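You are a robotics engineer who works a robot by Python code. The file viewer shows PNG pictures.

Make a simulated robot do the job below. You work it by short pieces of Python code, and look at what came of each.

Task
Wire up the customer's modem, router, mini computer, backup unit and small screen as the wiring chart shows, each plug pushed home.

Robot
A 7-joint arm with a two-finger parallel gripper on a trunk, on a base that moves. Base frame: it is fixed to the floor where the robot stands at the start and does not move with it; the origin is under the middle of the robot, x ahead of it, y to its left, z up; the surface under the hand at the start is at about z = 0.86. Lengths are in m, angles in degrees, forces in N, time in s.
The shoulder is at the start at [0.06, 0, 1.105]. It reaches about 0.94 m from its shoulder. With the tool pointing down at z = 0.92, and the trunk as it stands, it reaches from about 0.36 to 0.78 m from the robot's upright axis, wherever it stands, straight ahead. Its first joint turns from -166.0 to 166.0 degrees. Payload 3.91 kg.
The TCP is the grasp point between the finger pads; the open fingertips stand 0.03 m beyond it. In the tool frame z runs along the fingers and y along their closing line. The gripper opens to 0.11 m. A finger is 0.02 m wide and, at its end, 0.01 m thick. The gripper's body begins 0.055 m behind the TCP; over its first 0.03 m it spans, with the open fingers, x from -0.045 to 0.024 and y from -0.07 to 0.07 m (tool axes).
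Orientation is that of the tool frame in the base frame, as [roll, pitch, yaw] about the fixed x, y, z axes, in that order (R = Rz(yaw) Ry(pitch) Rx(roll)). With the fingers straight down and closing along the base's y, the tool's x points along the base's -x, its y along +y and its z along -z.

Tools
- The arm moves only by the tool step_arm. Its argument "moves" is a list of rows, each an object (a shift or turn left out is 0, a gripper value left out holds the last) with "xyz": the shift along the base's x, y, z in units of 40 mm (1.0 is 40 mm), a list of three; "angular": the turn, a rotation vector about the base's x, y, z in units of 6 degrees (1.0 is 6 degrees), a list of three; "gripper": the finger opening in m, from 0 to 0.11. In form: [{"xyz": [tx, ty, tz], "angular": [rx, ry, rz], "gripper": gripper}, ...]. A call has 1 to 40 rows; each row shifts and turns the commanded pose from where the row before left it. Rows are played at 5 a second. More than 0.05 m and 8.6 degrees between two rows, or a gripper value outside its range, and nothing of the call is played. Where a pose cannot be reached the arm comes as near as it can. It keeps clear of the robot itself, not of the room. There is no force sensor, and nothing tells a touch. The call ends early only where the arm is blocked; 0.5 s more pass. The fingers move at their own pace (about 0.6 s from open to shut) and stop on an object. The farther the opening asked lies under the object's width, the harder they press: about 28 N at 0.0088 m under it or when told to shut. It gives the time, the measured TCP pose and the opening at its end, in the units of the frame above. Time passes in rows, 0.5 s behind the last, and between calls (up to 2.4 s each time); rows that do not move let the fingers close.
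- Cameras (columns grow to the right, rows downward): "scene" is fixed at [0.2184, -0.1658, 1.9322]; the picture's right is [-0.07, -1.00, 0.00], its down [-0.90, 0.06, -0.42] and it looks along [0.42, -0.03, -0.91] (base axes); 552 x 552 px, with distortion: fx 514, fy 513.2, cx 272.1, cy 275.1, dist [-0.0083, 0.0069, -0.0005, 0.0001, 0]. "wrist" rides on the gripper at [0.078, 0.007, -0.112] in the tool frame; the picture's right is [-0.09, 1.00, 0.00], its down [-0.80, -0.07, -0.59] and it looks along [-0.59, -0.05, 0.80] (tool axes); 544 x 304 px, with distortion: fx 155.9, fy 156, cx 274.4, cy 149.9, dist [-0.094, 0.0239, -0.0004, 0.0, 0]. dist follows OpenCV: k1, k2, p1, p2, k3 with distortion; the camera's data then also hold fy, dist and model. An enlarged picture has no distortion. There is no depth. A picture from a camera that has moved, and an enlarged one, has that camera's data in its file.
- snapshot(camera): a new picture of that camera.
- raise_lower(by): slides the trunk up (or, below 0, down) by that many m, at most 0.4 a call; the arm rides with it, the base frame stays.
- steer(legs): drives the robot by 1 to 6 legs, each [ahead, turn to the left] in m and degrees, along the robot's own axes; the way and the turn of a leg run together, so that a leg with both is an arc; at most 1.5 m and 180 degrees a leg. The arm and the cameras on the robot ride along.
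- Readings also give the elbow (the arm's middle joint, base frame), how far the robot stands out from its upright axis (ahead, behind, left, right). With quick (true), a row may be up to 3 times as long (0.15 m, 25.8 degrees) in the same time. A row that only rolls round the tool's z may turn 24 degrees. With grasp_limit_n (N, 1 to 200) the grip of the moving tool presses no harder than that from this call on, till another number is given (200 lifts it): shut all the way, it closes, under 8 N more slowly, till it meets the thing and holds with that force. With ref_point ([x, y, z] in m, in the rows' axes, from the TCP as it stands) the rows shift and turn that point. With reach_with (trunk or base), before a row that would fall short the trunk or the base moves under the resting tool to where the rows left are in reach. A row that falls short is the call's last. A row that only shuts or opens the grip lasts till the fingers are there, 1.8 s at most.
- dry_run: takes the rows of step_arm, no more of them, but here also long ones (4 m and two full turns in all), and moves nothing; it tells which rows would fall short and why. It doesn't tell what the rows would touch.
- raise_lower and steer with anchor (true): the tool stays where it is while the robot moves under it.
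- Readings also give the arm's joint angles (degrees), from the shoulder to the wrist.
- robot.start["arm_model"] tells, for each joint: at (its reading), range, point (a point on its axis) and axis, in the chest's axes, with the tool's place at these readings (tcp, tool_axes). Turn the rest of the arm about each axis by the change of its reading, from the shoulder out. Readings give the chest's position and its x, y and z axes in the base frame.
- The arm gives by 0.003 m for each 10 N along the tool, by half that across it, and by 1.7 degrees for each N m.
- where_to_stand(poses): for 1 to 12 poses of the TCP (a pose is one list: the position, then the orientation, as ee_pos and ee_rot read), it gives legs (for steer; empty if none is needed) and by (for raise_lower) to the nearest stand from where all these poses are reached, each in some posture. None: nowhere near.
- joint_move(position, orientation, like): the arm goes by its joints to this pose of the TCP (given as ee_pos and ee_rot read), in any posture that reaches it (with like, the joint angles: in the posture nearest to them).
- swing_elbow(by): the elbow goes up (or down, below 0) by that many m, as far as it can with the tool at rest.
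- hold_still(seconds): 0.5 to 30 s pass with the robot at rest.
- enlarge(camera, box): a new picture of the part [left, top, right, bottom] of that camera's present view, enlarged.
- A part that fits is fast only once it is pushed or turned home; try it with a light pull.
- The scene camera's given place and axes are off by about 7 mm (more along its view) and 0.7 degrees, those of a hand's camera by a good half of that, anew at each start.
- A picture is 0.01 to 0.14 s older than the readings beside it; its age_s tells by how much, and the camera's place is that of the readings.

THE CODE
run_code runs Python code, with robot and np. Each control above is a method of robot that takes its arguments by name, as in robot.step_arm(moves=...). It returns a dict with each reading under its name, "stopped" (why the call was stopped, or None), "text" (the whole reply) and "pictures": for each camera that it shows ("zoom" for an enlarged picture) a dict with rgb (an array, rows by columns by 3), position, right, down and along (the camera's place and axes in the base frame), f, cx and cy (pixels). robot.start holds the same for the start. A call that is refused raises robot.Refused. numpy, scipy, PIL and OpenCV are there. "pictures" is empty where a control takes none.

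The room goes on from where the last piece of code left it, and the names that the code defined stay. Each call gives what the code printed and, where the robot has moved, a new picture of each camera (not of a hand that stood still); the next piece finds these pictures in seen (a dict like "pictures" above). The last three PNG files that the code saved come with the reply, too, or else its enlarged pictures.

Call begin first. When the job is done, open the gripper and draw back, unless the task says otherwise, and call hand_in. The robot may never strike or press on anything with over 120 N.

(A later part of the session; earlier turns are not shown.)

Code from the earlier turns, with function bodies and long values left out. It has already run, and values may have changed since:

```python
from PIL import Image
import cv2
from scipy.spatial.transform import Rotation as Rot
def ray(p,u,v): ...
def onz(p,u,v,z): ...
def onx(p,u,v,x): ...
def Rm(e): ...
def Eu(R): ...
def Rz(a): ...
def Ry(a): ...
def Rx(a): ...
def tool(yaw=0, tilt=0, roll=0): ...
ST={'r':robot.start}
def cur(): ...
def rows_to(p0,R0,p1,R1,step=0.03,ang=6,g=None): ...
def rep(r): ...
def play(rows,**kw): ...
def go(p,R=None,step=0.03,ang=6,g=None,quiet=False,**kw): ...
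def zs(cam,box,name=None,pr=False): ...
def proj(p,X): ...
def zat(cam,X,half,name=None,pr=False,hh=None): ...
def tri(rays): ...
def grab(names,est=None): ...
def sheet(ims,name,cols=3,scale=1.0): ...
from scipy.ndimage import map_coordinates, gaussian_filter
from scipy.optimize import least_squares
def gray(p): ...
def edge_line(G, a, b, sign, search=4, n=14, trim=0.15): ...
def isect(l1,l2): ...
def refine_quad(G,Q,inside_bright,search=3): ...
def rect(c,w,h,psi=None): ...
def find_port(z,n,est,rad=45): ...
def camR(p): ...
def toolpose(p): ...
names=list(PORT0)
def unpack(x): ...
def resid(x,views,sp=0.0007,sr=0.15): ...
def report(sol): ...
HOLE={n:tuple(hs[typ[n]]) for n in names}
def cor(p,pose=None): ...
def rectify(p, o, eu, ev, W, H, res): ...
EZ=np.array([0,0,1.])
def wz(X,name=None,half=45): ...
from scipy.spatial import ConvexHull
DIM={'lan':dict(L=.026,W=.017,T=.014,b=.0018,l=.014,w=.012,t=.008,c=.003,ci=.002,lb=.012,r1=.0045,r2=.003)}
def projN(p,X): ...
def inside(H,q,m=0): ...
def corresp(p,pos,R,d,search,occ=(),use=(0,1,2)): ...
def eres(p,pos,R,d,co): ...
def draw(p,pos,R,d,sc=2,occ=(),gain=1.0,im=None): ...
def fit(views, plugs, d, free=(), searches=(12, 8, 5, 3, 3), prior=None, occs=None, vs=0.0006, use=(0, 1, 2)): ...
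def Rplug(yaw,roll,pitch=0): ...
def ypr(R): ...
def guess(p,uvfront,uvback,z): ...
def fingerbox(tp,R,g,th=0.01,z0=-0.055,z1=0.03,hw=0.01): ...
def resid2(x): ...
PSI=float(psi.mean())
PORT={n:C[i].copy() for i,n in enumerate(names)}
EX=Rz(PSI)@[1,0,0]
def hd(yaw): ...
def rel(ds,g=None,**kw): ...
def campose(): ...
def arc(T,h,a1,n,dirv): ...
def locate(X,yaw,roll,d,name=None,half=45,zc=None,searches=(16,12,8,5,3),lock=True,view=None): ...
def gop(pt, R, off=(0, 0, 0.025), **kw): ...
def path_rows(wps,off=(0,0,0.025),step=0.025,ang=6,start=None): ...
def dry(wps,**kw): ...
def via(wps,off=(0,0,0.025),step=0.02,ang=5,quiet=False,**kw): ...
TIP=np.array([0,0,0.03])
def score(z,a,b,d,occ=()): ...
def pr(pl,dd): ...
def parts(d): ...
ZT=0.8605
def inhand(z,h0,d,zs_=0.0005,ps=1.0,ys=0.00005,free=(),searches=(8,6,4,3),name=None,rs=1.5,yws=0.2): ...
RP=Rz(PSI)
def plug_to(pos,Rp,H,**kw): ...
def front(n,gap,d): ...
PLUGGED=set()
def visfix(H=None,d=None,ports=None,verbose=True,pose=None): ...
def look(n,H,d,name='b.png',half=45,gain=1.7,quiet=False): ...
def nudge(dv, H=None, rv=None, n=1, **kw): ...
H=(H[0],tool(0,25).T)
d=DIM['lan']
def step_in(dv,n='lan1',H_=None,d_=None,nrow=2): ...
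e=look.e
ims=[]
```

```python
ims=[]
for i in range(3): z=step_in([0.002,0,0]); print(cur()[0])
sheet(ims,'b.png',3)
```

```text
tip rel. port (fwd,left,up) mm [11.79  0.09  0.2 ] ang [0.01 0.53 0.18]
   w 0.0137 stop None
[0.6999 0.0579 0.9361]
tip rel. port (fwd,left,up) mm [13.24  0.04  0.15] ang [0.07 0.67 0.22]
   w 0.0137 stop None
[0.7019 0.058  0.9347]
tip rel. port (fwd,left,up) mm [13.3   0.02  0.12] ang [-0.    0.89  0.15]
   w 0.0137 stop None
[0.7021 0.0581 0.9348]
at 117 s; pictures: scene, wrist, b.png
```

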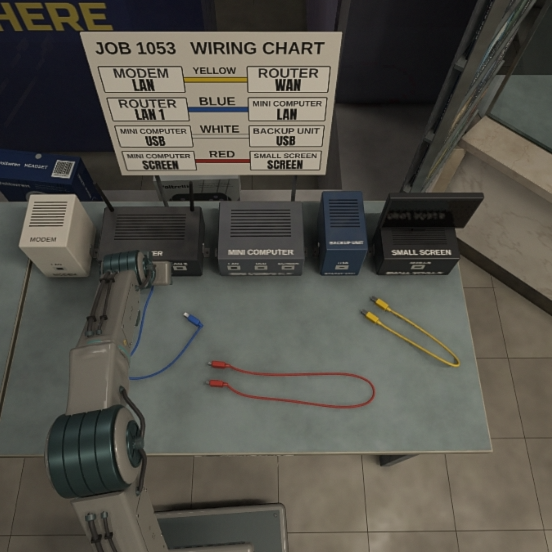

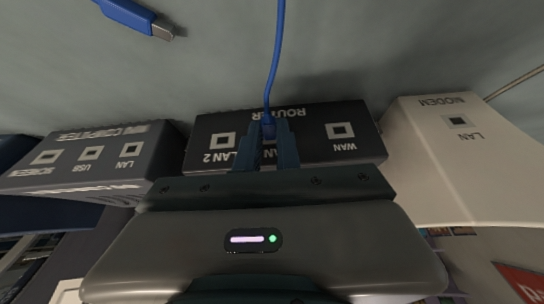

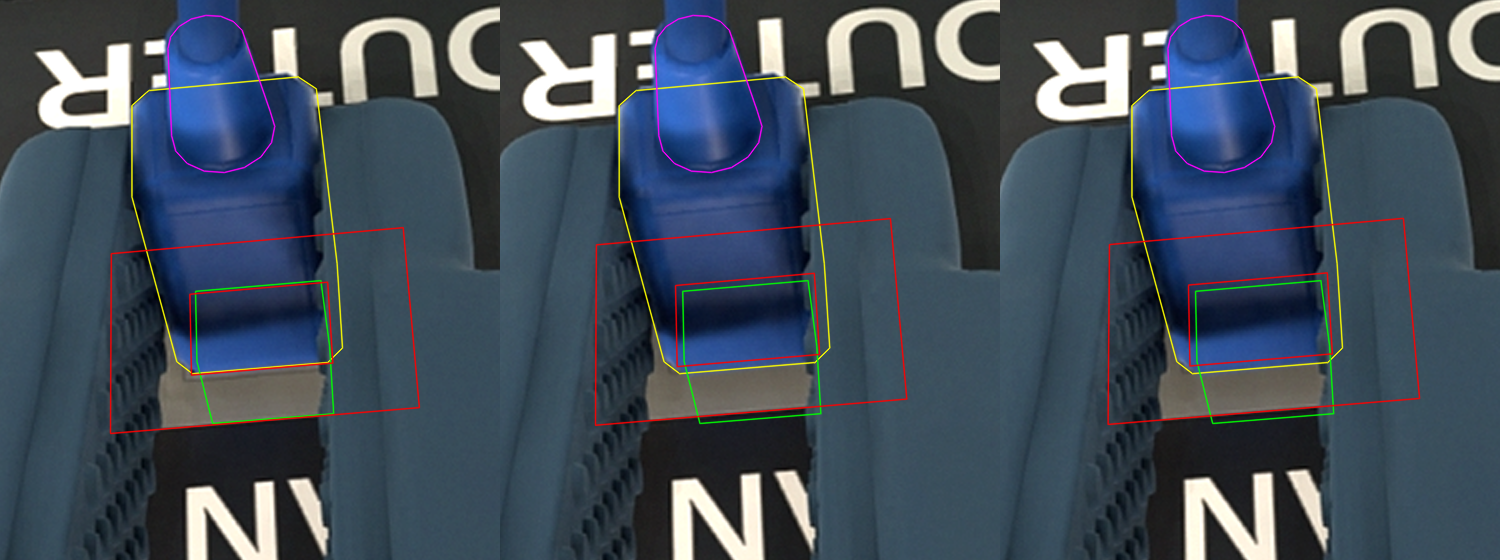

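```python
ims=[]
for dv in (-0.004,-0.002,-0.002): z=step_in([dv,0,0]); print(cur()[0])
```

```text
tip rel. port (fwd,left,up) mm [13.34  0.02  0.19] ang [0.04 0.49 0.19]
   w 0.0137 stop None
[0.7019 0.058  0.9346]
tip rel. port (fwd,left,up) mm [13.33  0.03  0.19] ang [0.08 0.39 0.22]
   w 0.0137 stop None
[0.7019 0.058  0.9345]
tip rel. port (fwd,left,up) mm [13.27  0.03  0.27] ang [ 0.11 -0.24  0.28]
   w 0.0137 stop None
[0.7016 0.0579 0.9342]
at 119 s; pictures: scene, wrist, b.png
```

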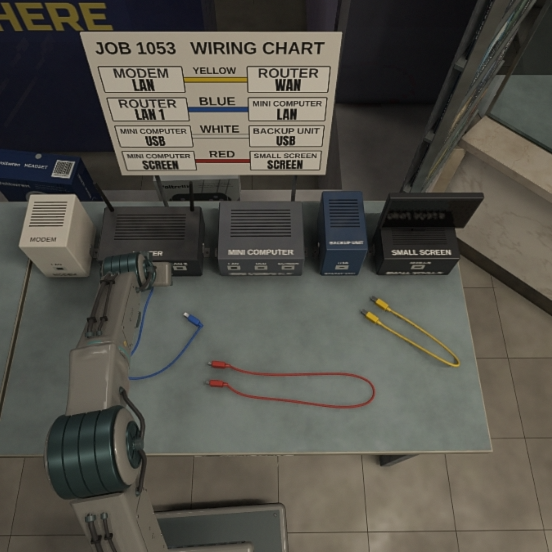

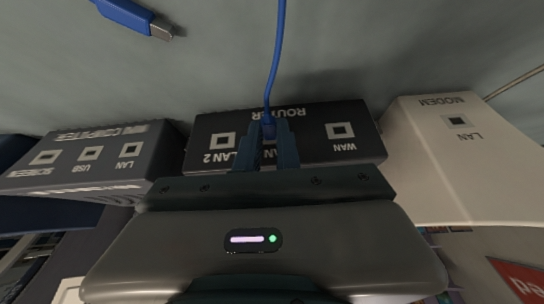

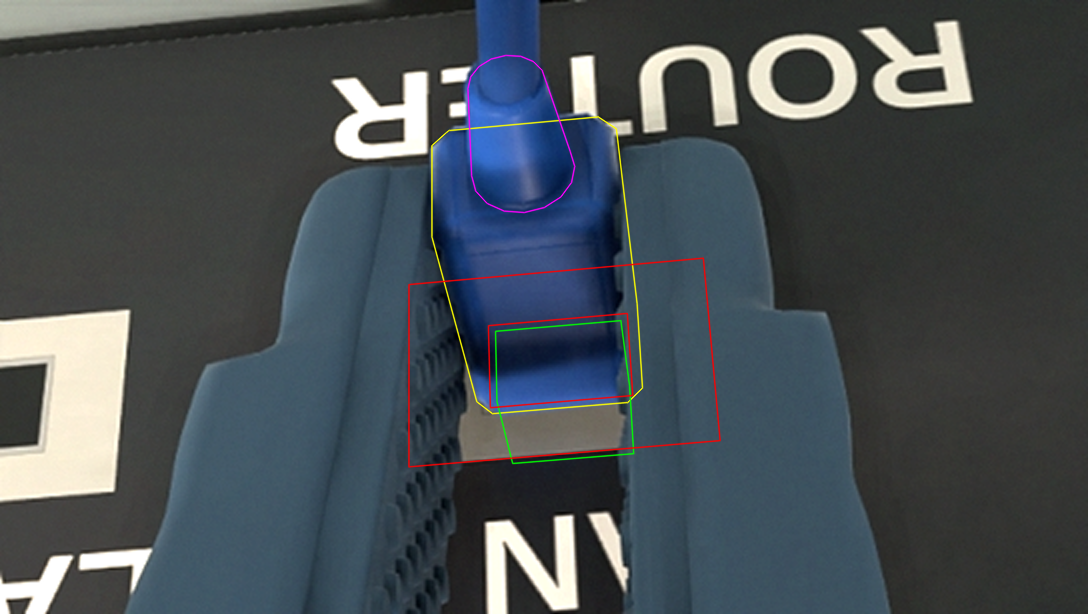

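```python
def release(n,g=0.03):
    play([{'gripper':g}]); PLUGGED.add(n)
    p,R=cur(); r=rel([-R[:,2]*0.008]*2+[-R[:,2]*0.015]*2); return r
nudge([0.0015,0,0]); r=release('lan1')
z=wz(PORT['lan1']-EX*0.012,'a.png')
r=via([([0.60,-0.01,0.93],tool(25,10)),([0.612,-0.02,0.895],tool(55,0))],off=TIP)
r=play([{'gripper':0.04}])
z=wz([0.612,-0.02,0.868],'b.png')
```

```text
t 125.1 pos [0.6108, -0.0189, 0.9237] rot [179.9, 0.3, -125.2] w 0.0299 q [7.6, 32.7, 7.9, 90.0, -4.7, 57.5, -53.3] stop None
   err mm [-1.2  1.3 -1.3] deg [ 0.3  -0.09 -0.2 ]
at 126 s; pictures: scene, wrist, a.png, b.png
```

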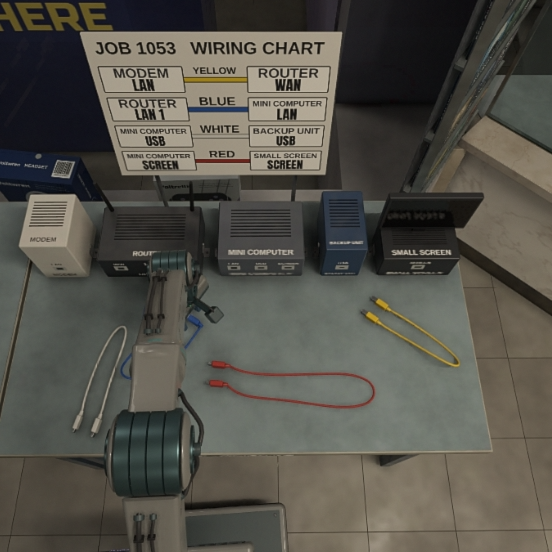

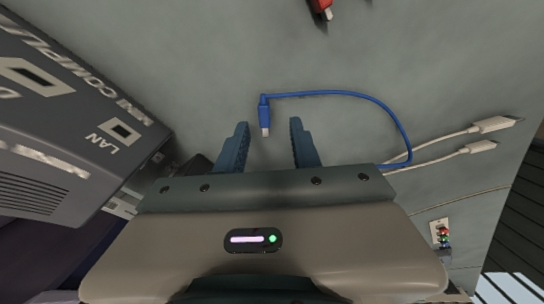

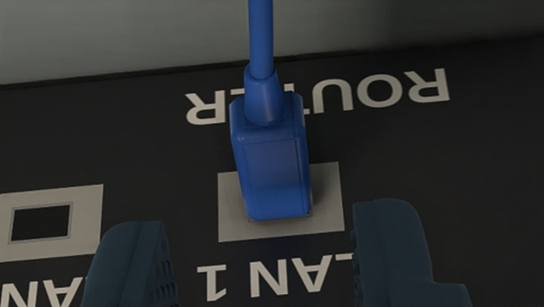

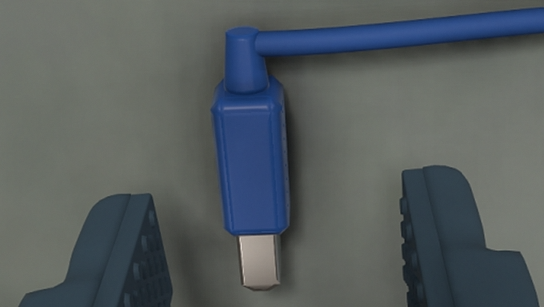

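```python
def from_px(z,front,back,ztop,d):
    a=onz(z,*front,ztop); b=onz(z,*back,ztop); yaw=np.degrees(np.arctan2(*(a-b)[[1,0]]))
    print('px guess',a,round(yaw,1),round(np.linalg.norm(a-b)*1000,1)); return a+hd(yaw)*d['b'],yaw
pa,yA=from_px(z,(258,232),(246,100),ZT+.015,d); pa[2]=ZT+.0075
pa,Ra=locate(pa,yA,90,d,'a.png',view=z); yA=ypr(Ra)[0]
def thin_grip(pa,yA,d,g=0.03,zt=0.003,F=25,back=0.5):
    c=pa-d['L']*back*hd(yA); c[2]=ZT+zt
    via([(c+[0,0,0.022],tool(yA,0))],off=TIP,quiet=True); play([{'gripper':g}])
    via([(c,tool(yA,0))],off=TIP,step=0.008)
    r=play([{'gripper':0.0}],grasp_limit_n=F); print('grip',r['gripper_width']); return r
thin_grip(pa,yA,d)
st=PORT['mlan']-EX*0.105; st[2]=ZT+0.003
r=via([(cur()[0]+[0,0,-0.01],tool(yA,0)),(st+[0,0,0.025],tool(PSI,0)),(st,tool(PSI,0))],off=TIP,step=0.012)
r=play([{'gripper':0.045}]); r=rel([EZ*0.01]*2)
z=wz(st+[0,0,0.005],'b.png')
```

```text
px guess [ 0.6222 -0.013   0.8755] 51.9 26.4
plug [ 0.6232 -0.0121  0.8682] [52.   0.2 91.2] score 101
t 128.1 pos [0.616, -0.0228, 0.8909] rot [-179.7, 0.1, -128.2] w 0.0298 q [7.0, 35.6, 6.8, 90.7, -5.1, 53.8, -50.4] stop None
   err mm [ 1.4 -0.  -2.6] deg [-0.11 -0.3  -0.22]
grip 0.0119
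t 133.2 pos [0.6125, -0.1127, 0.8932] rot [179.9, 0.1, 176.5] w 0.0119 q [7.4, 36.5, -6.0, 88.6, 4.4, 55.1, -11.4] stop None
   err mm [-1.  -0.8 -0.3] deg [ 0.09 -0.11 -0.2 ]
at 135 s; pictures: scene, wrist, a.png, b.png
```

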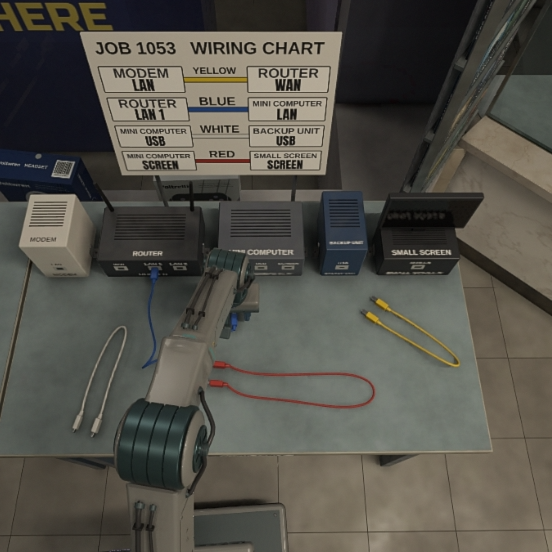

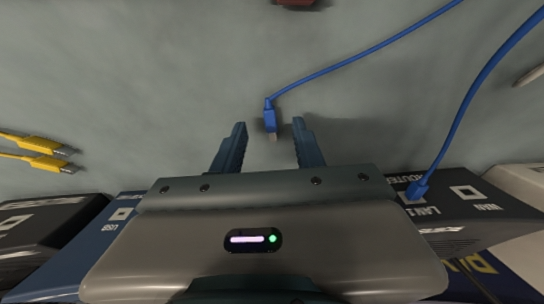

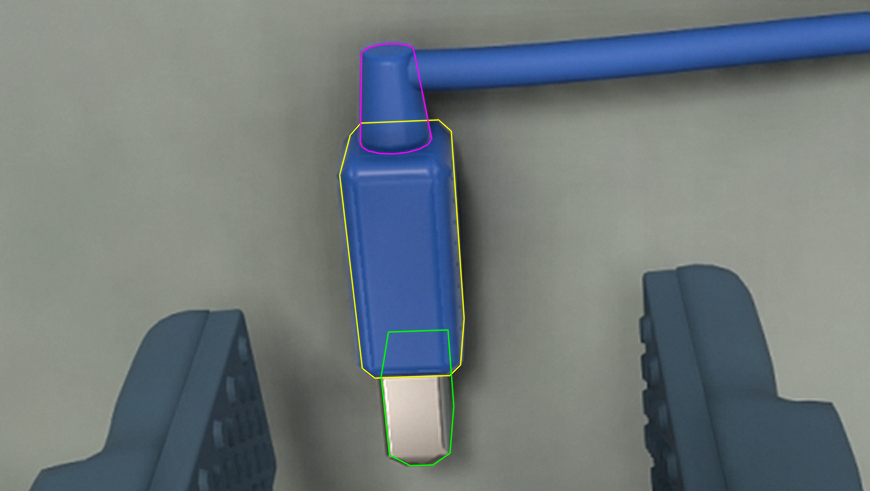

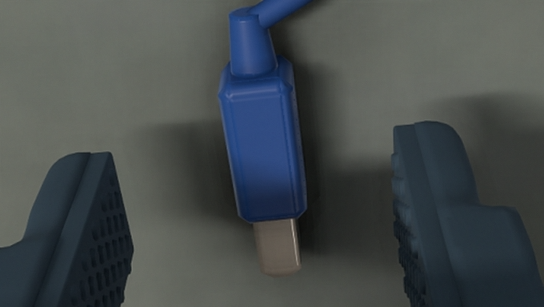

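```python
def tipover(pa,yaw,d,side=1,h=None,g=0.05,press=0.0,extra=0.006,clear=0.004):
    T,W=d['T'],d['W']; h=h or W-0.004
    u=hd(yaw+90)*side; c=pa-d['L']*0.5*hd(yaw)+u*(-T/2-clear+g/2); c[2]=ZT+h
    play([{'gripper':g}]) if abs(ST['r']['gripper_width']-g)>0.003 else None
    via([(c+[0,0,0.018],tool(yaw,0))],off=TIP,quiet=True)
    via([(c,tool(yaw,0))],off=TIP,step=0.008,quiet=True)
    tp,R=campose(); e=c-(tp+R@TIP); print('start err',(e*1000).round(1))
    ds=[e*0.6+u*0.001]+[u*(clear-0.0015)/2]*2+arc(T,h,-5,6,u)
    top=np.hypot(T,h); dz=top-(T+0.001-press)
    ds+=[u*(extra+0.004)/5-EZ*dz/5*k for k in (0.4,0.8,1.2,1.3,1.3)]
    rel(ds); z1=wz(pa-0.01*hd(yaw)+u*0.012)
    r=rel([EZ*0.003]*2+[EZ*0.007-u*0.005]*2); z2=wz(pa-0.01*hd(yaw)+u*0.012)
    sheet([z1['rgb'],z2['rgb']],'b.png',2,1.4); return z2
pa,yA=from_px(z,(272,218),(256,92),ZT+.015,d); pa[2]=ZT+.0075
pa,Ra=locate(pa,yA,90,d,None,view=z); yA=ypr(Ra)[0]
z=tipover(pa,yA,d,1)
```

```text
px guess [ 0.6221 -0.1127  0.8755] -3.3 24.7
plug [ 0.6227 -0.1126  0.8683] [-2.4  0.4 92.3] score 76
start err [ 0.6 -0.8  1.4]
at 141 s; pictures: scene, wrist, b.png
```

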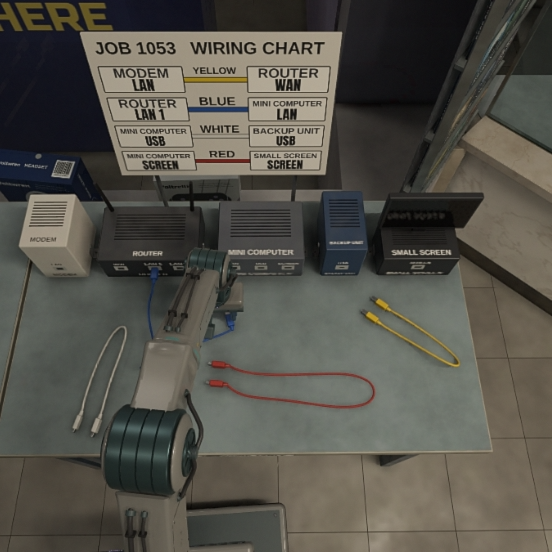

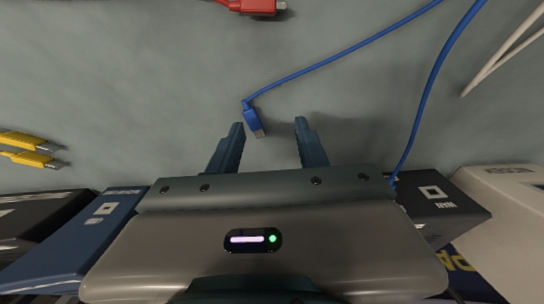

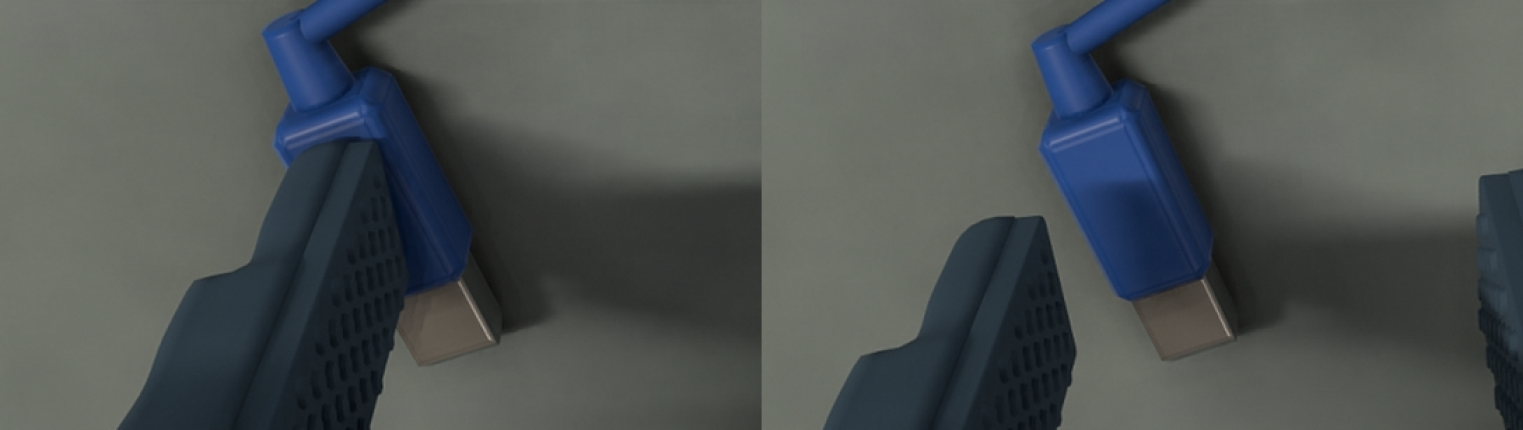

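```python
def wide_grip(pa,yaw,d,tilt=25,g=0.032,F=40,back=0.0135,zt=None,name='a.png'):
    zt=zt or 0.002+0.01*np.sin(np.radians(tilt))
    c=pa-back*hd(yaw); c[2]=ZT+zt
    via([(c+[0,0,0.035],tool(yaw,tilt))],off=TIP,quiet=True); play([{'gripper':g}])
    via([(c+[0,0,0.008],tool(yaw,tilt))],off=TIP,step=0.01,quiet=True)
    tp,R=campose(); e=c-(tp+R@TIP); e[:2]*=0.6; rel([e/3]*3)
    z1=wz(c); print('at',((z1['tp']+z1['tR']@TIP-c)*1000).round(1))
    r=play([{'gripper':0.0}],grasp_limit_n=F); print('grip',r['gripper_width'])
    z2=wz(c); r=rel([EZ*0.008]*4); z3=wz(c+[0,0,0.03])
    sheet([z1['rgb'],z2['rgb'],z3['rgb']],name,3,1.0); return z1,z2,z3
def hand0(pa,z2,tilt):
    h=z2['tR'].T@(pa-z2['tp']); h[1]=0; return (h,tool(0,tilt).T)
pa,yA=from_px(z,((1166-762)/1.4,289/1.4),((1084-762)/1.4,135/1.4),ZT+.012,d); pa[2]=ZT+.006
pa,Ra=locate(pa,yA,0,d,None,view=z); yA=ypr(Ra)[0]
z1,z2,z3=wide_grip(pa,yA,d)
H=inhand(z3,hand0(pa,z2,25),d,name='b.png',rs=0.3,searches=(12,8,5,3))
```

```text
px guess [ 0.6229 -0.0996  0.8725] 13.9 25.0
plug [ 0.6235 -0.0998  0.8664] [12.5 -0.5 -0.7] score 93
at [-0.7 -0.7 -1.7]
grip 0.0139
in hand [-14.   -0.   34.6] d(plug frame) [ 0.21 -0.04  0.48] rot [-0.  -0.6  0.3] score 20 {}
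at 147 s; pictures: scene, wrist, a.png, b.png
```

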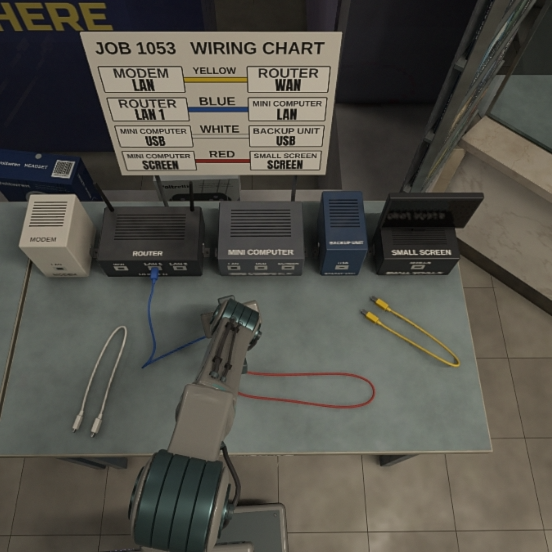

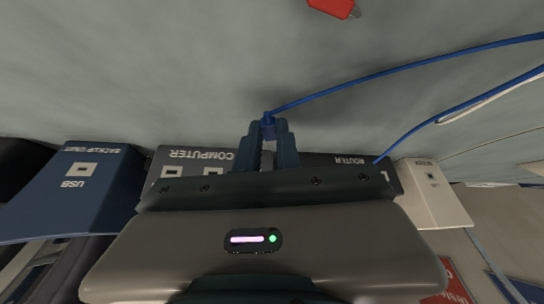

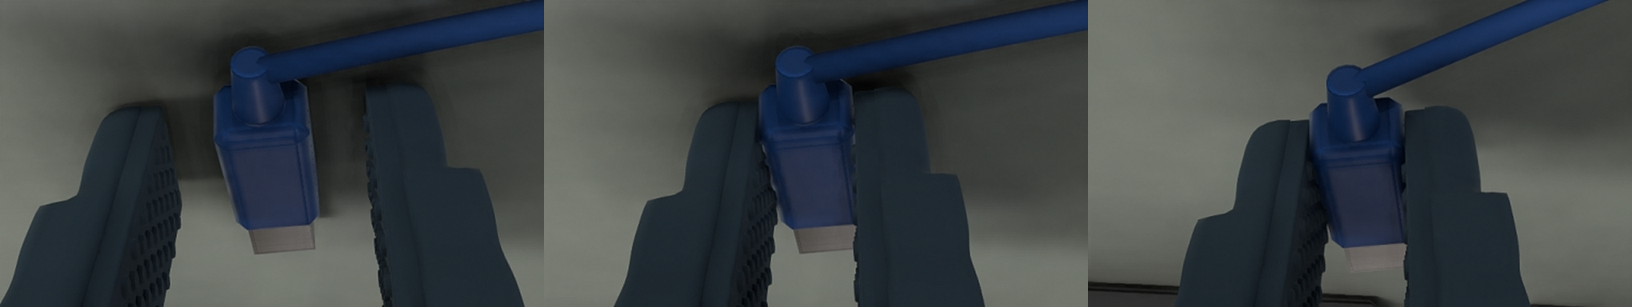

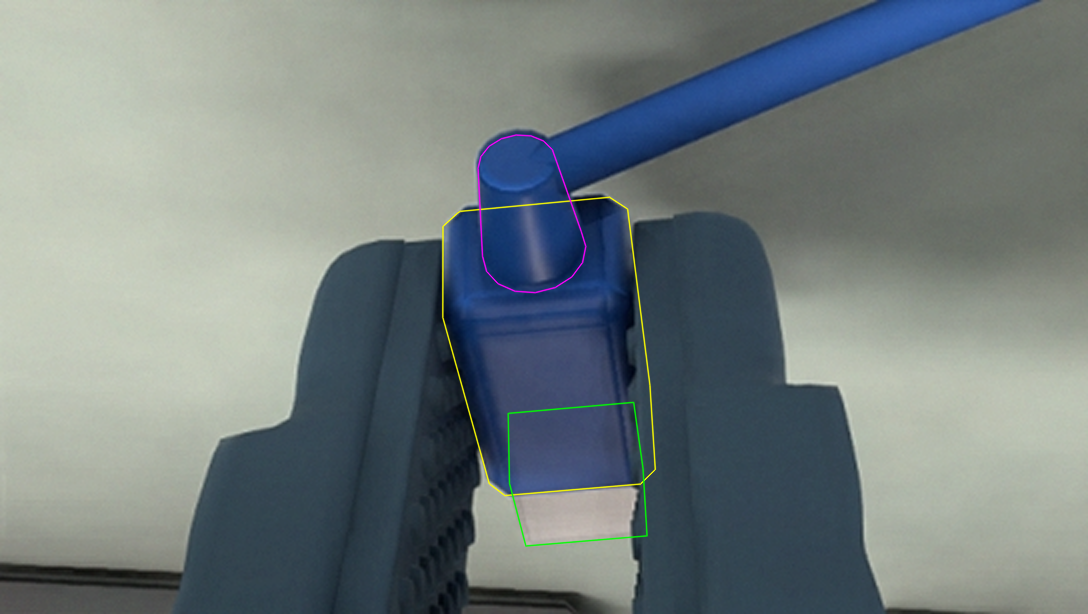

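```python
H=(H[0],tool(0,25).T)
def crop(): return np.array(Image.open('b.png'))[40:600,300:800]
def align(n,H,d,gap=0.003):
    plug_to(front(n,0.045,d),RP,H,quiet=True); plug_to(front(n,0.014,d),RP,H,step=0.012,quiet=True)
    look(n,H,d,None); e=look.e; nudge([-gap-0.002-e[0],-e[1],-e[2]],H,look.ang,n=3)
    for i in range(4):
        look(n,H,d,quiet=True); e=look.e
        if max(abs(e[1]),abs(e[2]))<0.0003 and abs(e[0]+gap)<0.0015: break
        nudge([(-gap-e[0])*0.7,-e[1]*.8,-e[2]*.8],n=1)
def adv(n,H,d,dx,corr=0.0):
    e=look.e; r=nudge([dx,-e[1]*corr,-e[2]*corr],n=2); look(n,H,d,quiet=True); ims.append(crop())
    if r['stopped']: print('STOP',r['stopped'])
    return look.e[0]
align('mlan',H,d); ims=[crop()]
adv('mlan',H,d,0.003,0.6); adv('mlan',H,d,0.003,0.6)
sheet(ims,'b.png',3)
```

```text
visfix [-0.1  -0.64  0.01  0.02 -0.   -0.01] n 185 rms 0.46 ['mlan', 'musb', 'lan2', 'mscr', 'lan1']
tip rel. port (fwd,left,up) mm [-14.92   0.24   0.06] ang [-0.09  0.1  -0.15]
tip rel. port (fwd,left,up) mm [-5.24  0.47  0.49] ang [-0.1   0.02 -0.18]
tip rel. port (fwd,left,up) mm [-3.87 -0.54  0.11] ang [-0.11 -0.01 -0.16]
tip rel. port (fwd,left,up) mm [-2.86  0.62 -0.1 ] ang [-0.08 -0.05 -0.17]
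tip rel. port (fwd,left,up) mm [-2.94 -0.58 -0.13] ang [-0.1  -0.07 -0.16]
tip rel. port (fwd,left,up) mm [-0.46  0.91  0.47] ang [-0.05  0.06 -0.16]
tip rel. port (fwd,left,up) mm [ 3.14 -0.45 -0.28] ang [-0.09  0.07 -0.14]
at 154 s; pictures: scene, wrist, b.png
```

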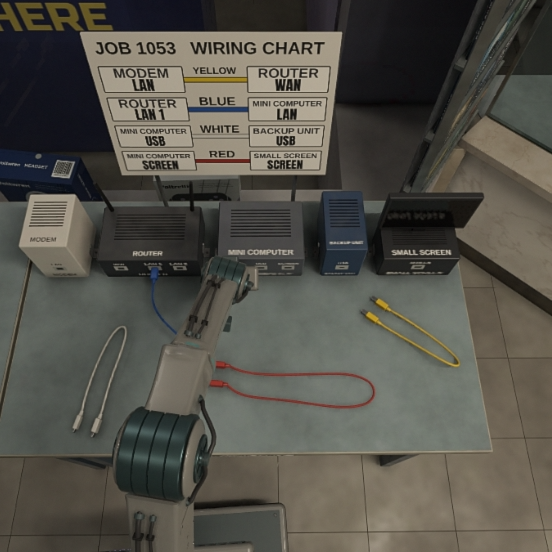

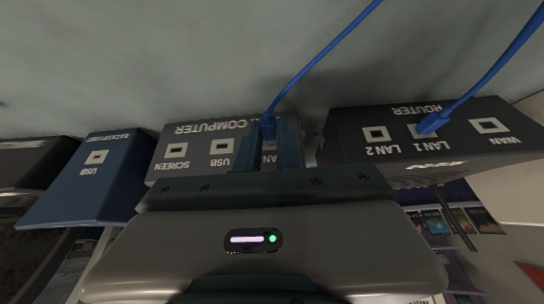

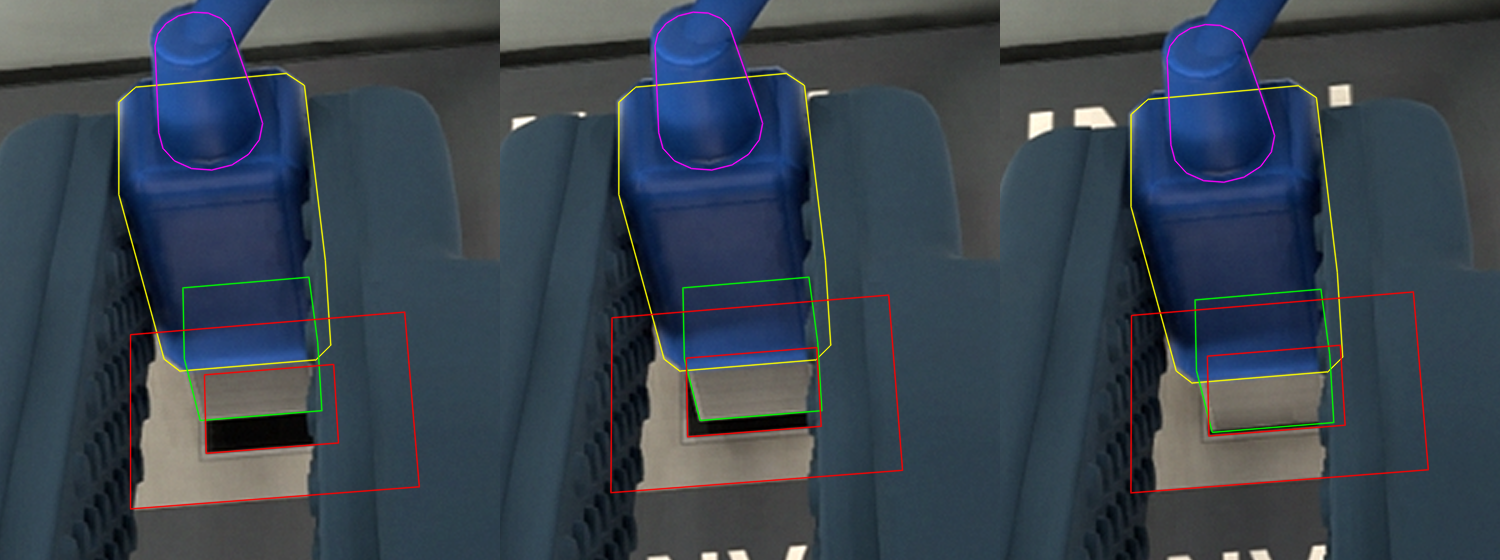

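```python
def push_home(n,H,d,maxdef=0.0085,step=0.0025):
    cmd=look.e[0]; prev=cmd; log=[]
    for i in range(14):
        s=step if prev<d['l']-0.002 else 0.0018
        x=adv(n,H,d,s); cmd+=s
        if x>d['l']-0.0012 and x-prev<0.0003 and cmd-x>0.005: print('seated, give',round((cmd-x)*1000,1)); break
        if cmd-x>maxdef: print('give limit',round((cmd-x)*1000,1)); break
        prev=x
    return cmd-x
def pull_test(n,H,d,give,extra=0.001):
    adv(n,H,d,-give+0.002); adv(n,H,d,-0.002-extra); adv(n,H,d,extra+0.0005)
ims=[]; gv=push_home('mlan',H,d); keep=[ims[-1]]
if look.e[0]>0.0123: pull_test('mlan',H,d,gv); keep+=ims[-2:]
sheet(keep,'b.png',3)
```

```text
tip rel. port (fwd,left,up) mm [ 4.39 -0.23 -0.32] ang [-0.06  0.13 -0.14]
tip rel. port (fwd,left,up) mm [ 6.87 -0.2  -0.27] ang [-0.07  0.14 -0.16]
tip rel. port (fwd,left,up) mm [ 8.23 -0.26 -0.35] ang [-0.03  0.29 -0.1 ]
tip rel. port (fwd,left,up) mm [ 9.18 -0.25 -0.33] ang [-0.06  0.56 -0.1 ]
tip rel. port (fwd,left,up) mm [ 9.94 -0.26 -0.35] ang [-0.06  0.59 -0.07]
tip rel. port (fwd,left,up) mm [14.06 -0.24 -0.37] ang [-0.07  0.64 -0.1 ]
tip rel. port (fwd,left,up) mm [14.33 -0.17 -0.38] ang [-0.1   0.64 -0.11]
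seated, give 5.6
tip rel. port (fwd,left,up) mm [14.31 -0.23 -0.33] ang [-0.07  0.28 -0.14]
tip rel. port (fwd,left,up) mm [14.33 -0.24 -0.27] ang [-0.05 -0.11 -0.18]
tip rel. port (fwd,left,up) mm [14.33 -0.24 -0.28] ang [-0.05 -0.15 -0.18]
at 160 s; pictures: scene, wrist, b.png
```

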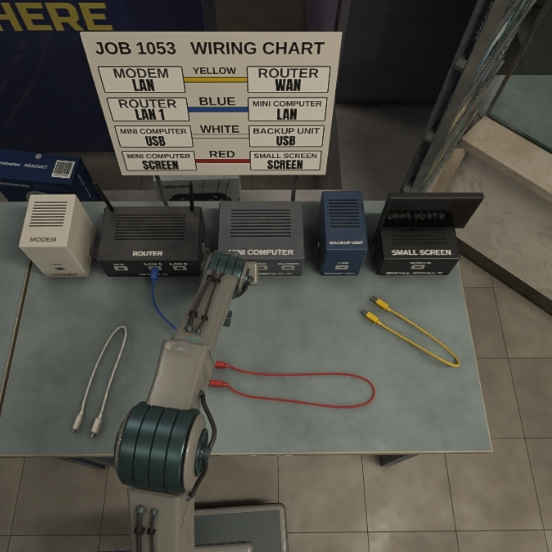

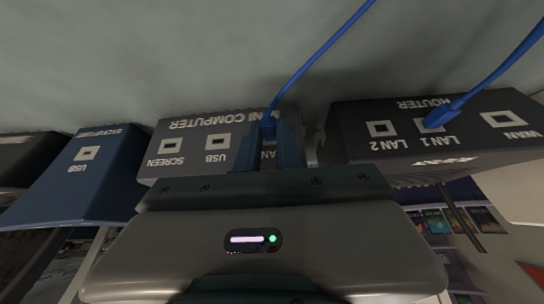

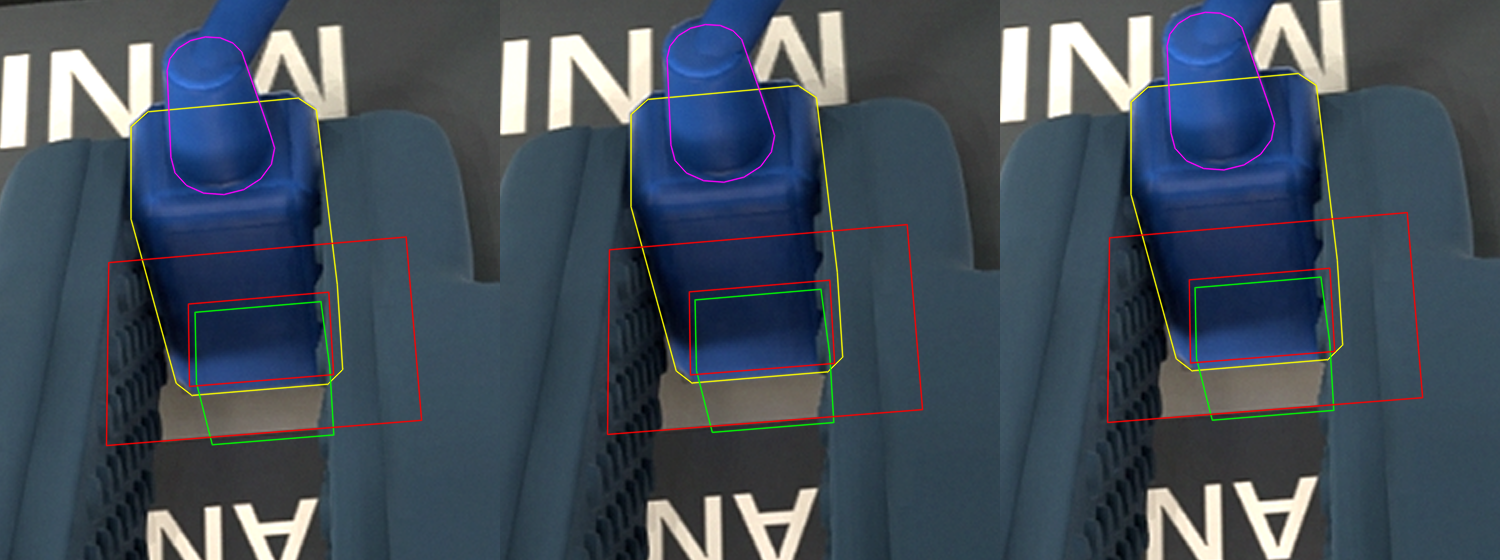

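```python
r=release('mlan')
z=wz(PORT['mlan']-EX*0.012,'a.png')
r=via([([0.58,-0.05,1.0],tool(0,10)),([0.45,0.18,0.98],tool(40,0)),([0.405,0.195,0.90],tool(85,15))],off=TIP,step=0.03,ang=7)
r=play([{'gripper':0.09}])
Wv=[wz([0.405,0.178,0.868]),wz([0.41,0.212,0.868])]
r=via([([0.405,0.19,0.91],tool(130,0)),([0.40,0.195,0.895],tool(172,0))],off=TIP,ang=7)
Wv.append(wz([0.405,0.195,0.868]))
sheet([v['rgb'] for v in Wv],'b.png',2,1.5)
```

```text
t 166.7 pos [0.4045, 0.1882, 0.9312] rot [179.7, 14.8, -94.9] w 0.0298 q [-6.2, 9.2, 16.7, 127.1, 17.3, 38.7, -75.6] stop None
   err mm [-0.   0.8  2.2] deg [-0.17  0.31  0.18]
t 170.8 pos [0.3993, 0.195, 0.9226] rot [179.9, 0.0, -8.1] w 0.0898 q [-5.7, 13.4, 27.1, 122.6, -8.5, 45.8, -133.8] stop None
   err mm [-0.7 -0.1 -2.4] deg [-0.1   0.01 -0.1 ]
at 171 s; pictures: scene, wrist, a.png, b.png
```

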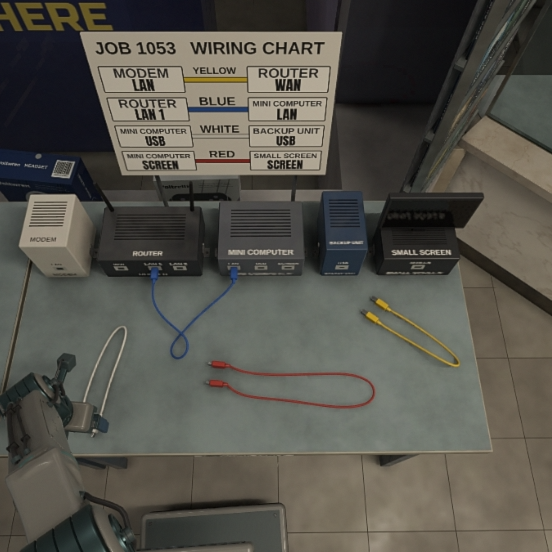

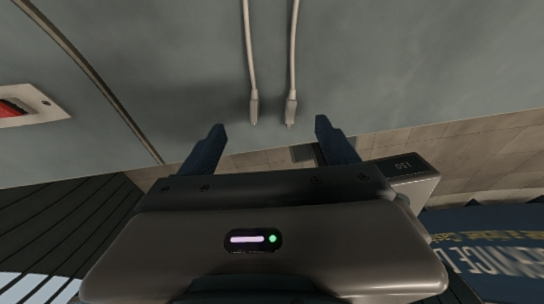

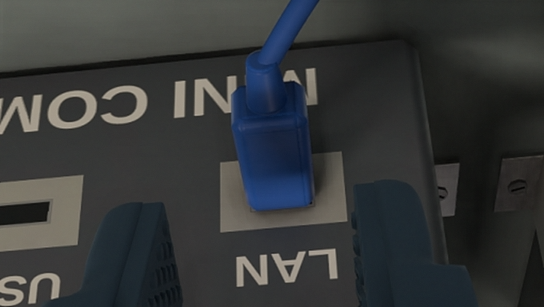

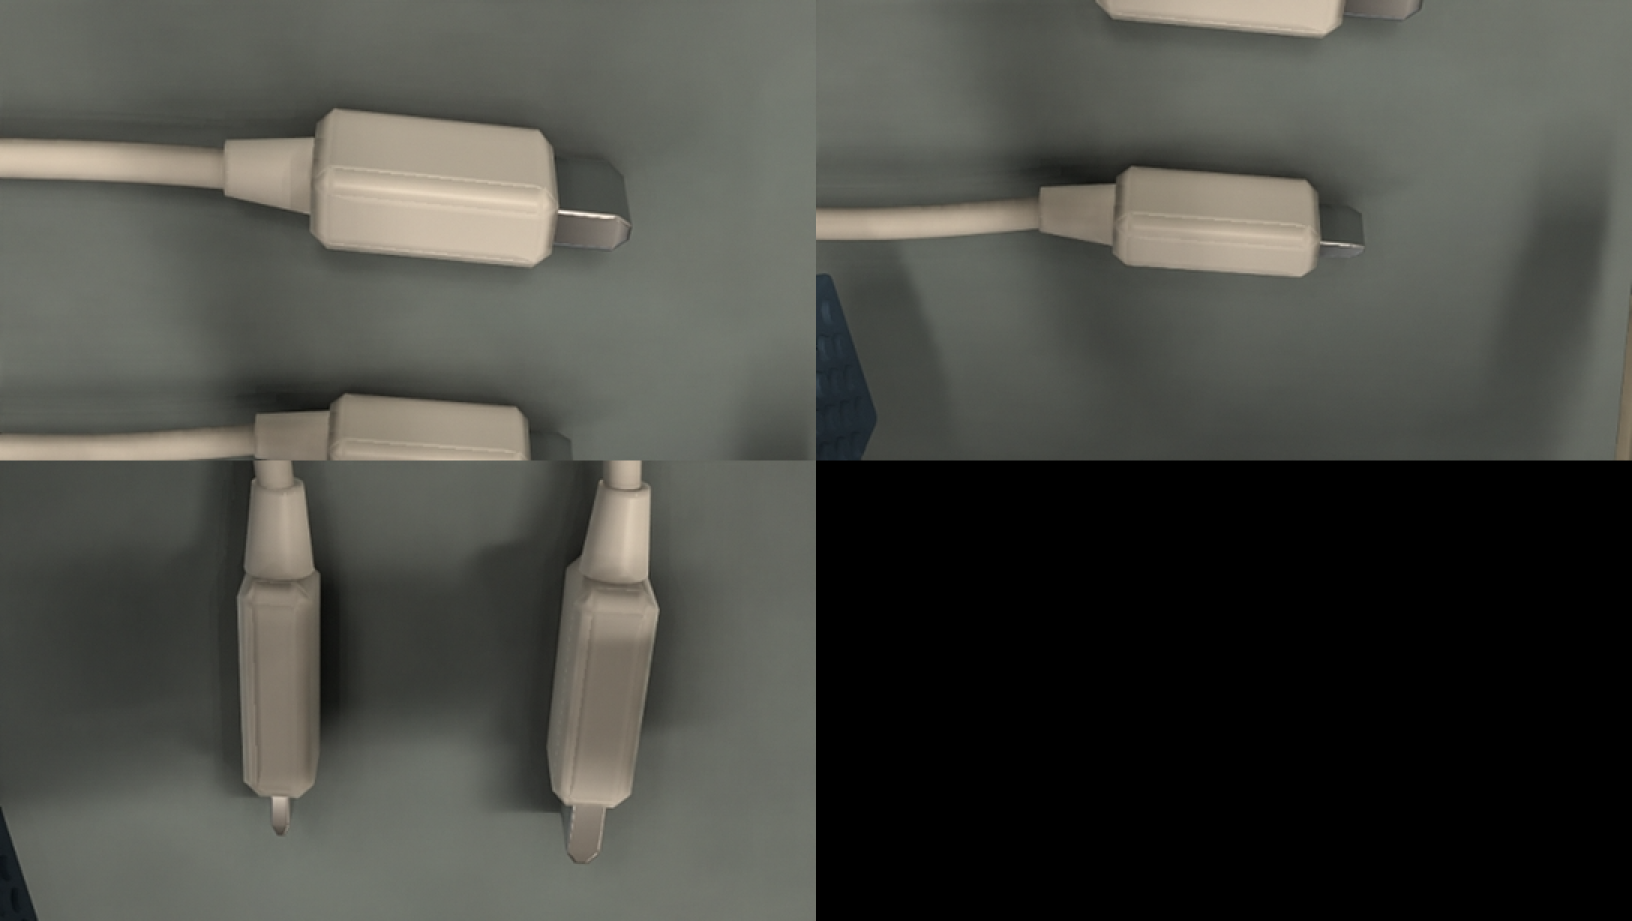

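```python
DIM['usba']=dict(L=.0273,W=.016,T=.0095,b=.0014,l=.010,w=.012,t=.0045,c=.002,ci=.0015,cy=.0008,lb=.01,r1=.0041,r2=.0029)
DIM['usbc']=dict(L=.0273,W=.012,T=.009,b=.0014,l=.0065,w=.0084,t=.0026,c=.0015,ci=.0008,cy=.0006,lb=.01,r1=.0041,r2=.0029)
WP={}; ims=[]
for k,vi,f1,b1_,f2 in (('usba',0,(592,345),(620,145),(552,238)),('usbc',1,(281,335),(275,135),(1315-816,252))):
    dk=DIM[k]
    X,er=tri([ray(Wv[2],f1[0]/1.5,f1[1]/1.5),ray(Wv[vi],f2[0]/1.5,f2[1]/1.5)]); print(k,X,er)
    pa,yw=from_px(Wv[2],np.array(f1)/1.5,np.array(b1_)/1.5,X[2],dk); pa=X.copy(); pa[2]=X[2]-dk['W']/2
    def pr(pl,dd): 
        a,b=pl[0]; rv=Rot.from_matrix(b@Rplug(yw,90).T).as_rotvec(degrees=True); return np.array([rv[0]/0.4,rv[1]/0.4])
    pl,dd=fit([Wv[vi],Wv[2]],[(pa,Rplug(yw,90))],dk,free=['L','W','T','l','w','t'],searches=(12,9,6,4,3,3),prior=pr)
    print({q:round(float(v)*1000,2) for q,v in dd.items()},(fit.sh*1000).round(1).ravel(),pl[0][0],ypr(pl[0][1]))
    WP[k]=(pl[0],dd)
    ims+=[draw(v,pl[0][0]+fit.sh[j],pl[0][1],dd,sc=1.5,gain=1.2) for j,v in enumerate([Wv[vi],Wv[2]])]
sheet(ims,'a.png',2)
```

```text
usba [0.3886 0.1756 0.8763] [np.float64(0.30123781251235504), np.float64(0.30123781251240905)]
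px guess [0.3889 0.1754 0.8763] 162.5 25.8
{'L': 26.6, 'W': 15.31, 'T': 9.8, 'b': 1.4, 'l': 9.42, 'w': 11.3, 't': 4.36, 'c': 2.0, 'ci': 1.5, 'cy': 0.8, 'lb': 10.0, 'r1': 4.1, 'r2': 2.9} [-1.  -0.9 -0.4  1.   0.9  0.4] [0.3895 0.1747 0.8718] [162.7926   0.0743  89.9654]
usbc [0.3976 0.2144 0.8718] [np.float64(0.0852005659107117), np.float64(0.08520056591068961)]
px guess [0.3975 0.2145 0.8718] 163.6 26.2
{'L': 26.77, 'W': 12.43, 'T': 8.86, 'b': 1.4, 'l': 6.82, 'w': 8.59, 't': 1.77, 'c': 1.5, 'ci': 0.8, 'cy': 0.6, 'lb': 10.0, 'r1': 4.1, 'r2': 2.9} [-1.  -0.8 -0.5  1.   0.8  0.5] [0.3986 0.213  0.87  ] [162.8974   0.1467  90.0879]
at 171 s; pictures: a.png
```

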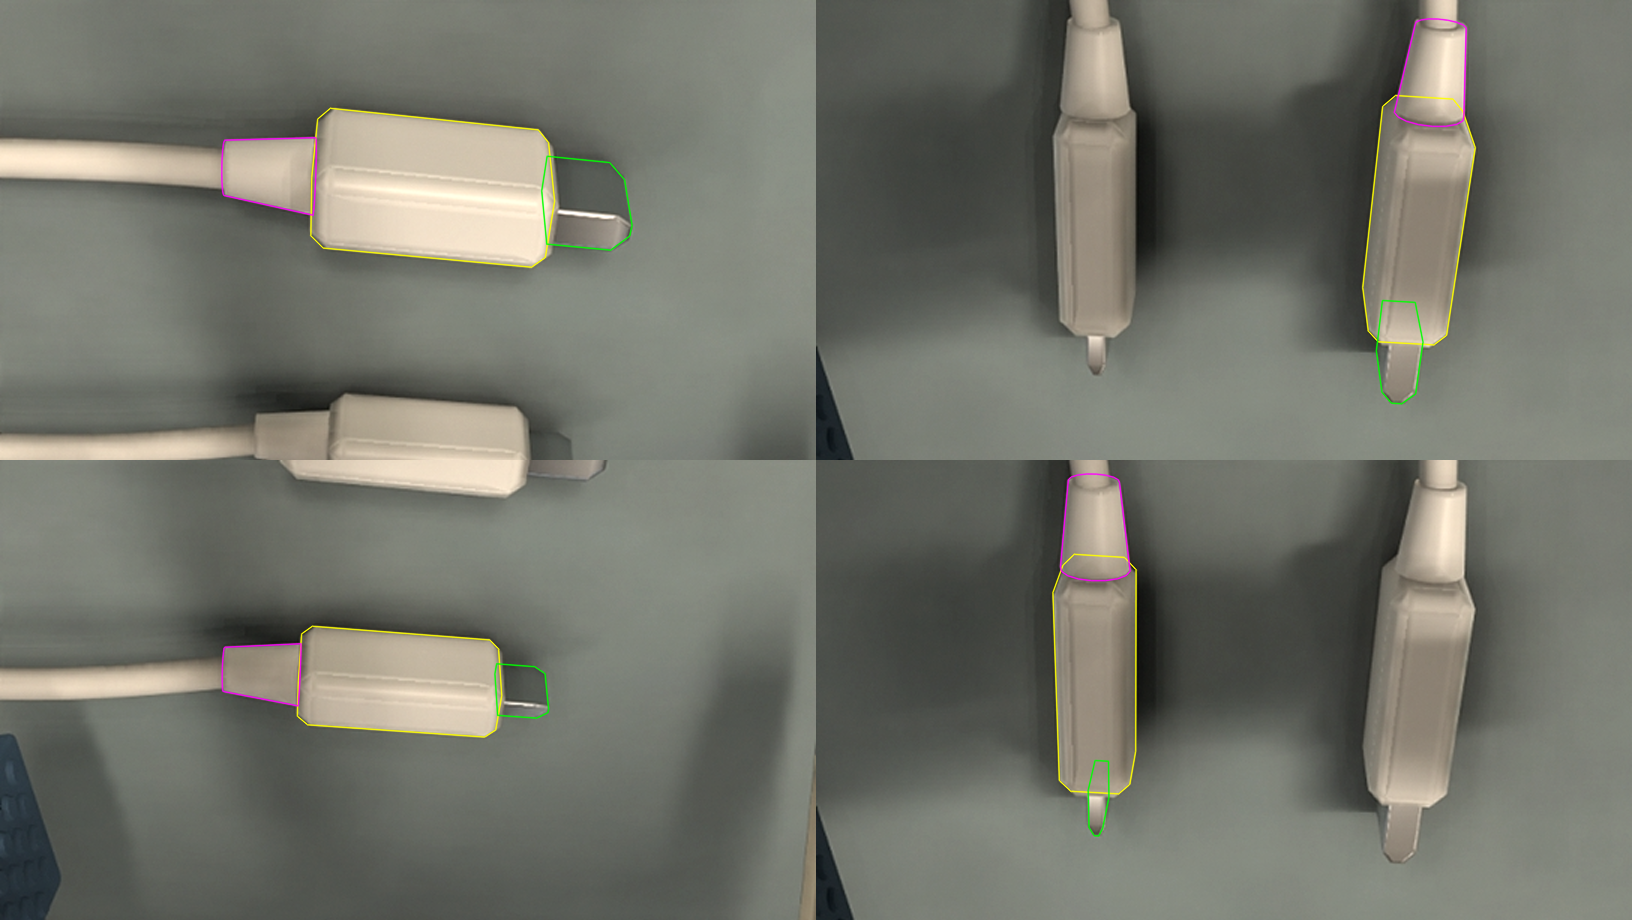

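```python
DIM['usba'].update(L=.0273,W=.0156,T=.010,l=.0097,w=.0119,t=.0045)
DIM['usbc'].update(L=.0273,W=.0126,T=.009,l=.0069,w=.0084,t=.0025)
d=DIM['usba']
pa,Ra=locate([0.3886,0.1756,0.868],162.8,90,d,None,view=Wv[2]); yA=ypr(Ra)[0]
thin_grip(pa,yA,d,g=0.026)
r=via([([0.41,0.175,0.92],tool(yA,0)),([0.45,0.18,1.05],tool(yA-20,0))],off=TIP)
z=wz(cur()[0],'a.png',90)
```

```text
plug [0.3887 0.1757 0.8684] [162.7   0.2  89.8] score 117
t 173.7 pos [0.4008, 0.1717, 0.8938] rot [-180.0, 0.0, -17.5] w 0.0261 q [-5.2, 15.1, 24.1, 126.3, -9.5, 40.3, -126.7] stop None
   err mm [-0.9  0.1  0.3] deg [ 0.  -0.  -0.2]
grip 0.0089
t 177.1 pos [0.4501, 0.1804, 1.0808] rot [-179.9, -0.4, -37.2] w 0.0089 q [-3.6, 7.6, 23.5, 100.9, -3.5, 72.1, -114.9] stop None
   err mm [0.3 0.3 0.8] deg [-0.16 -0.38  0.1 ]
at 177 s; pictures: scene, wrist, a.png
```

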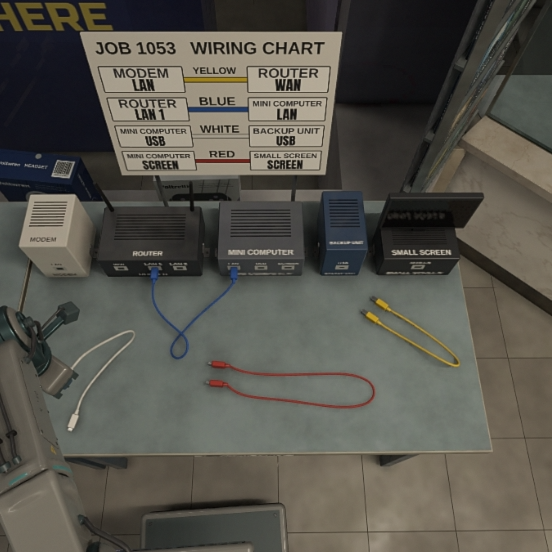

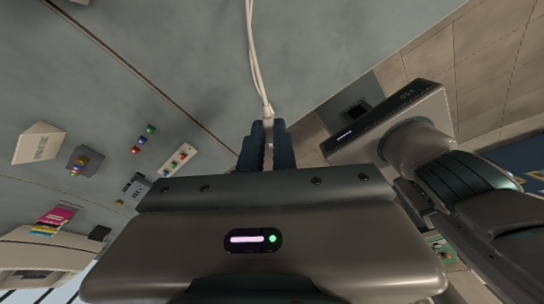

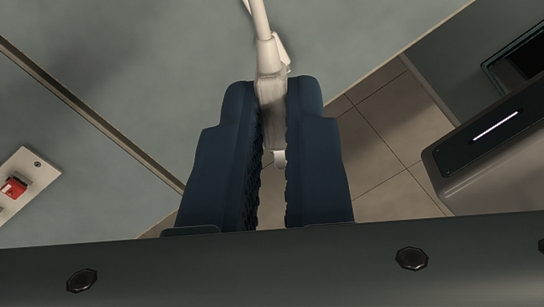

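```python
r=via([([0.46,0.18,1.12],tool(110,0))],off=TIP)
r=robot.raise_lower(by=0.15); ST['r']=r; rep(r)
za=zs('scene',[0,230,240,470],'a.png')
r=via([([0.50,0.17,1.34],tool(40,0)),([0.52,0.15,1.35],tool(0,0))],off=TIP)
r=robot.hold_still(seconds=1.5); ST['r']=r
zb=zs('scene',[0,230,240,470],'b.png')
```

```text
t 180.0 pos [0.4596, 0.1798, 1.1498] rot [179.8, 0.1, -70.0] w 0.0089 q [-5.7, 7.8, 20.9, 89.1, -2.7, 83.8, -83.3] stop None
   err mm [-0.5 -0.2 -0.2] deg [0.03 0.22 0.  ]
t 182.4 pos [0.4597, 0.1777, 1.2995] rot [179.8, 0.1, -70.0] w 0.0089 q [-8.0, 7.7, 18.2, 89.2, -2.3, 83.7, -83.7] stop None
t 187.8 pos [0.5206, 0.1504, 1.3802] rot [180.0, 0.2, 179.9] w 0.0089 q [-14.9, 16.8, 4.9, 63.3, -1.5, 99.8, 19.5] stop None
   err mm [0.7 0.4 0.2] deg [-0.  -0.2 -0.1]
at 189 s; pictures: scene, wrist, a.png, b.png
```

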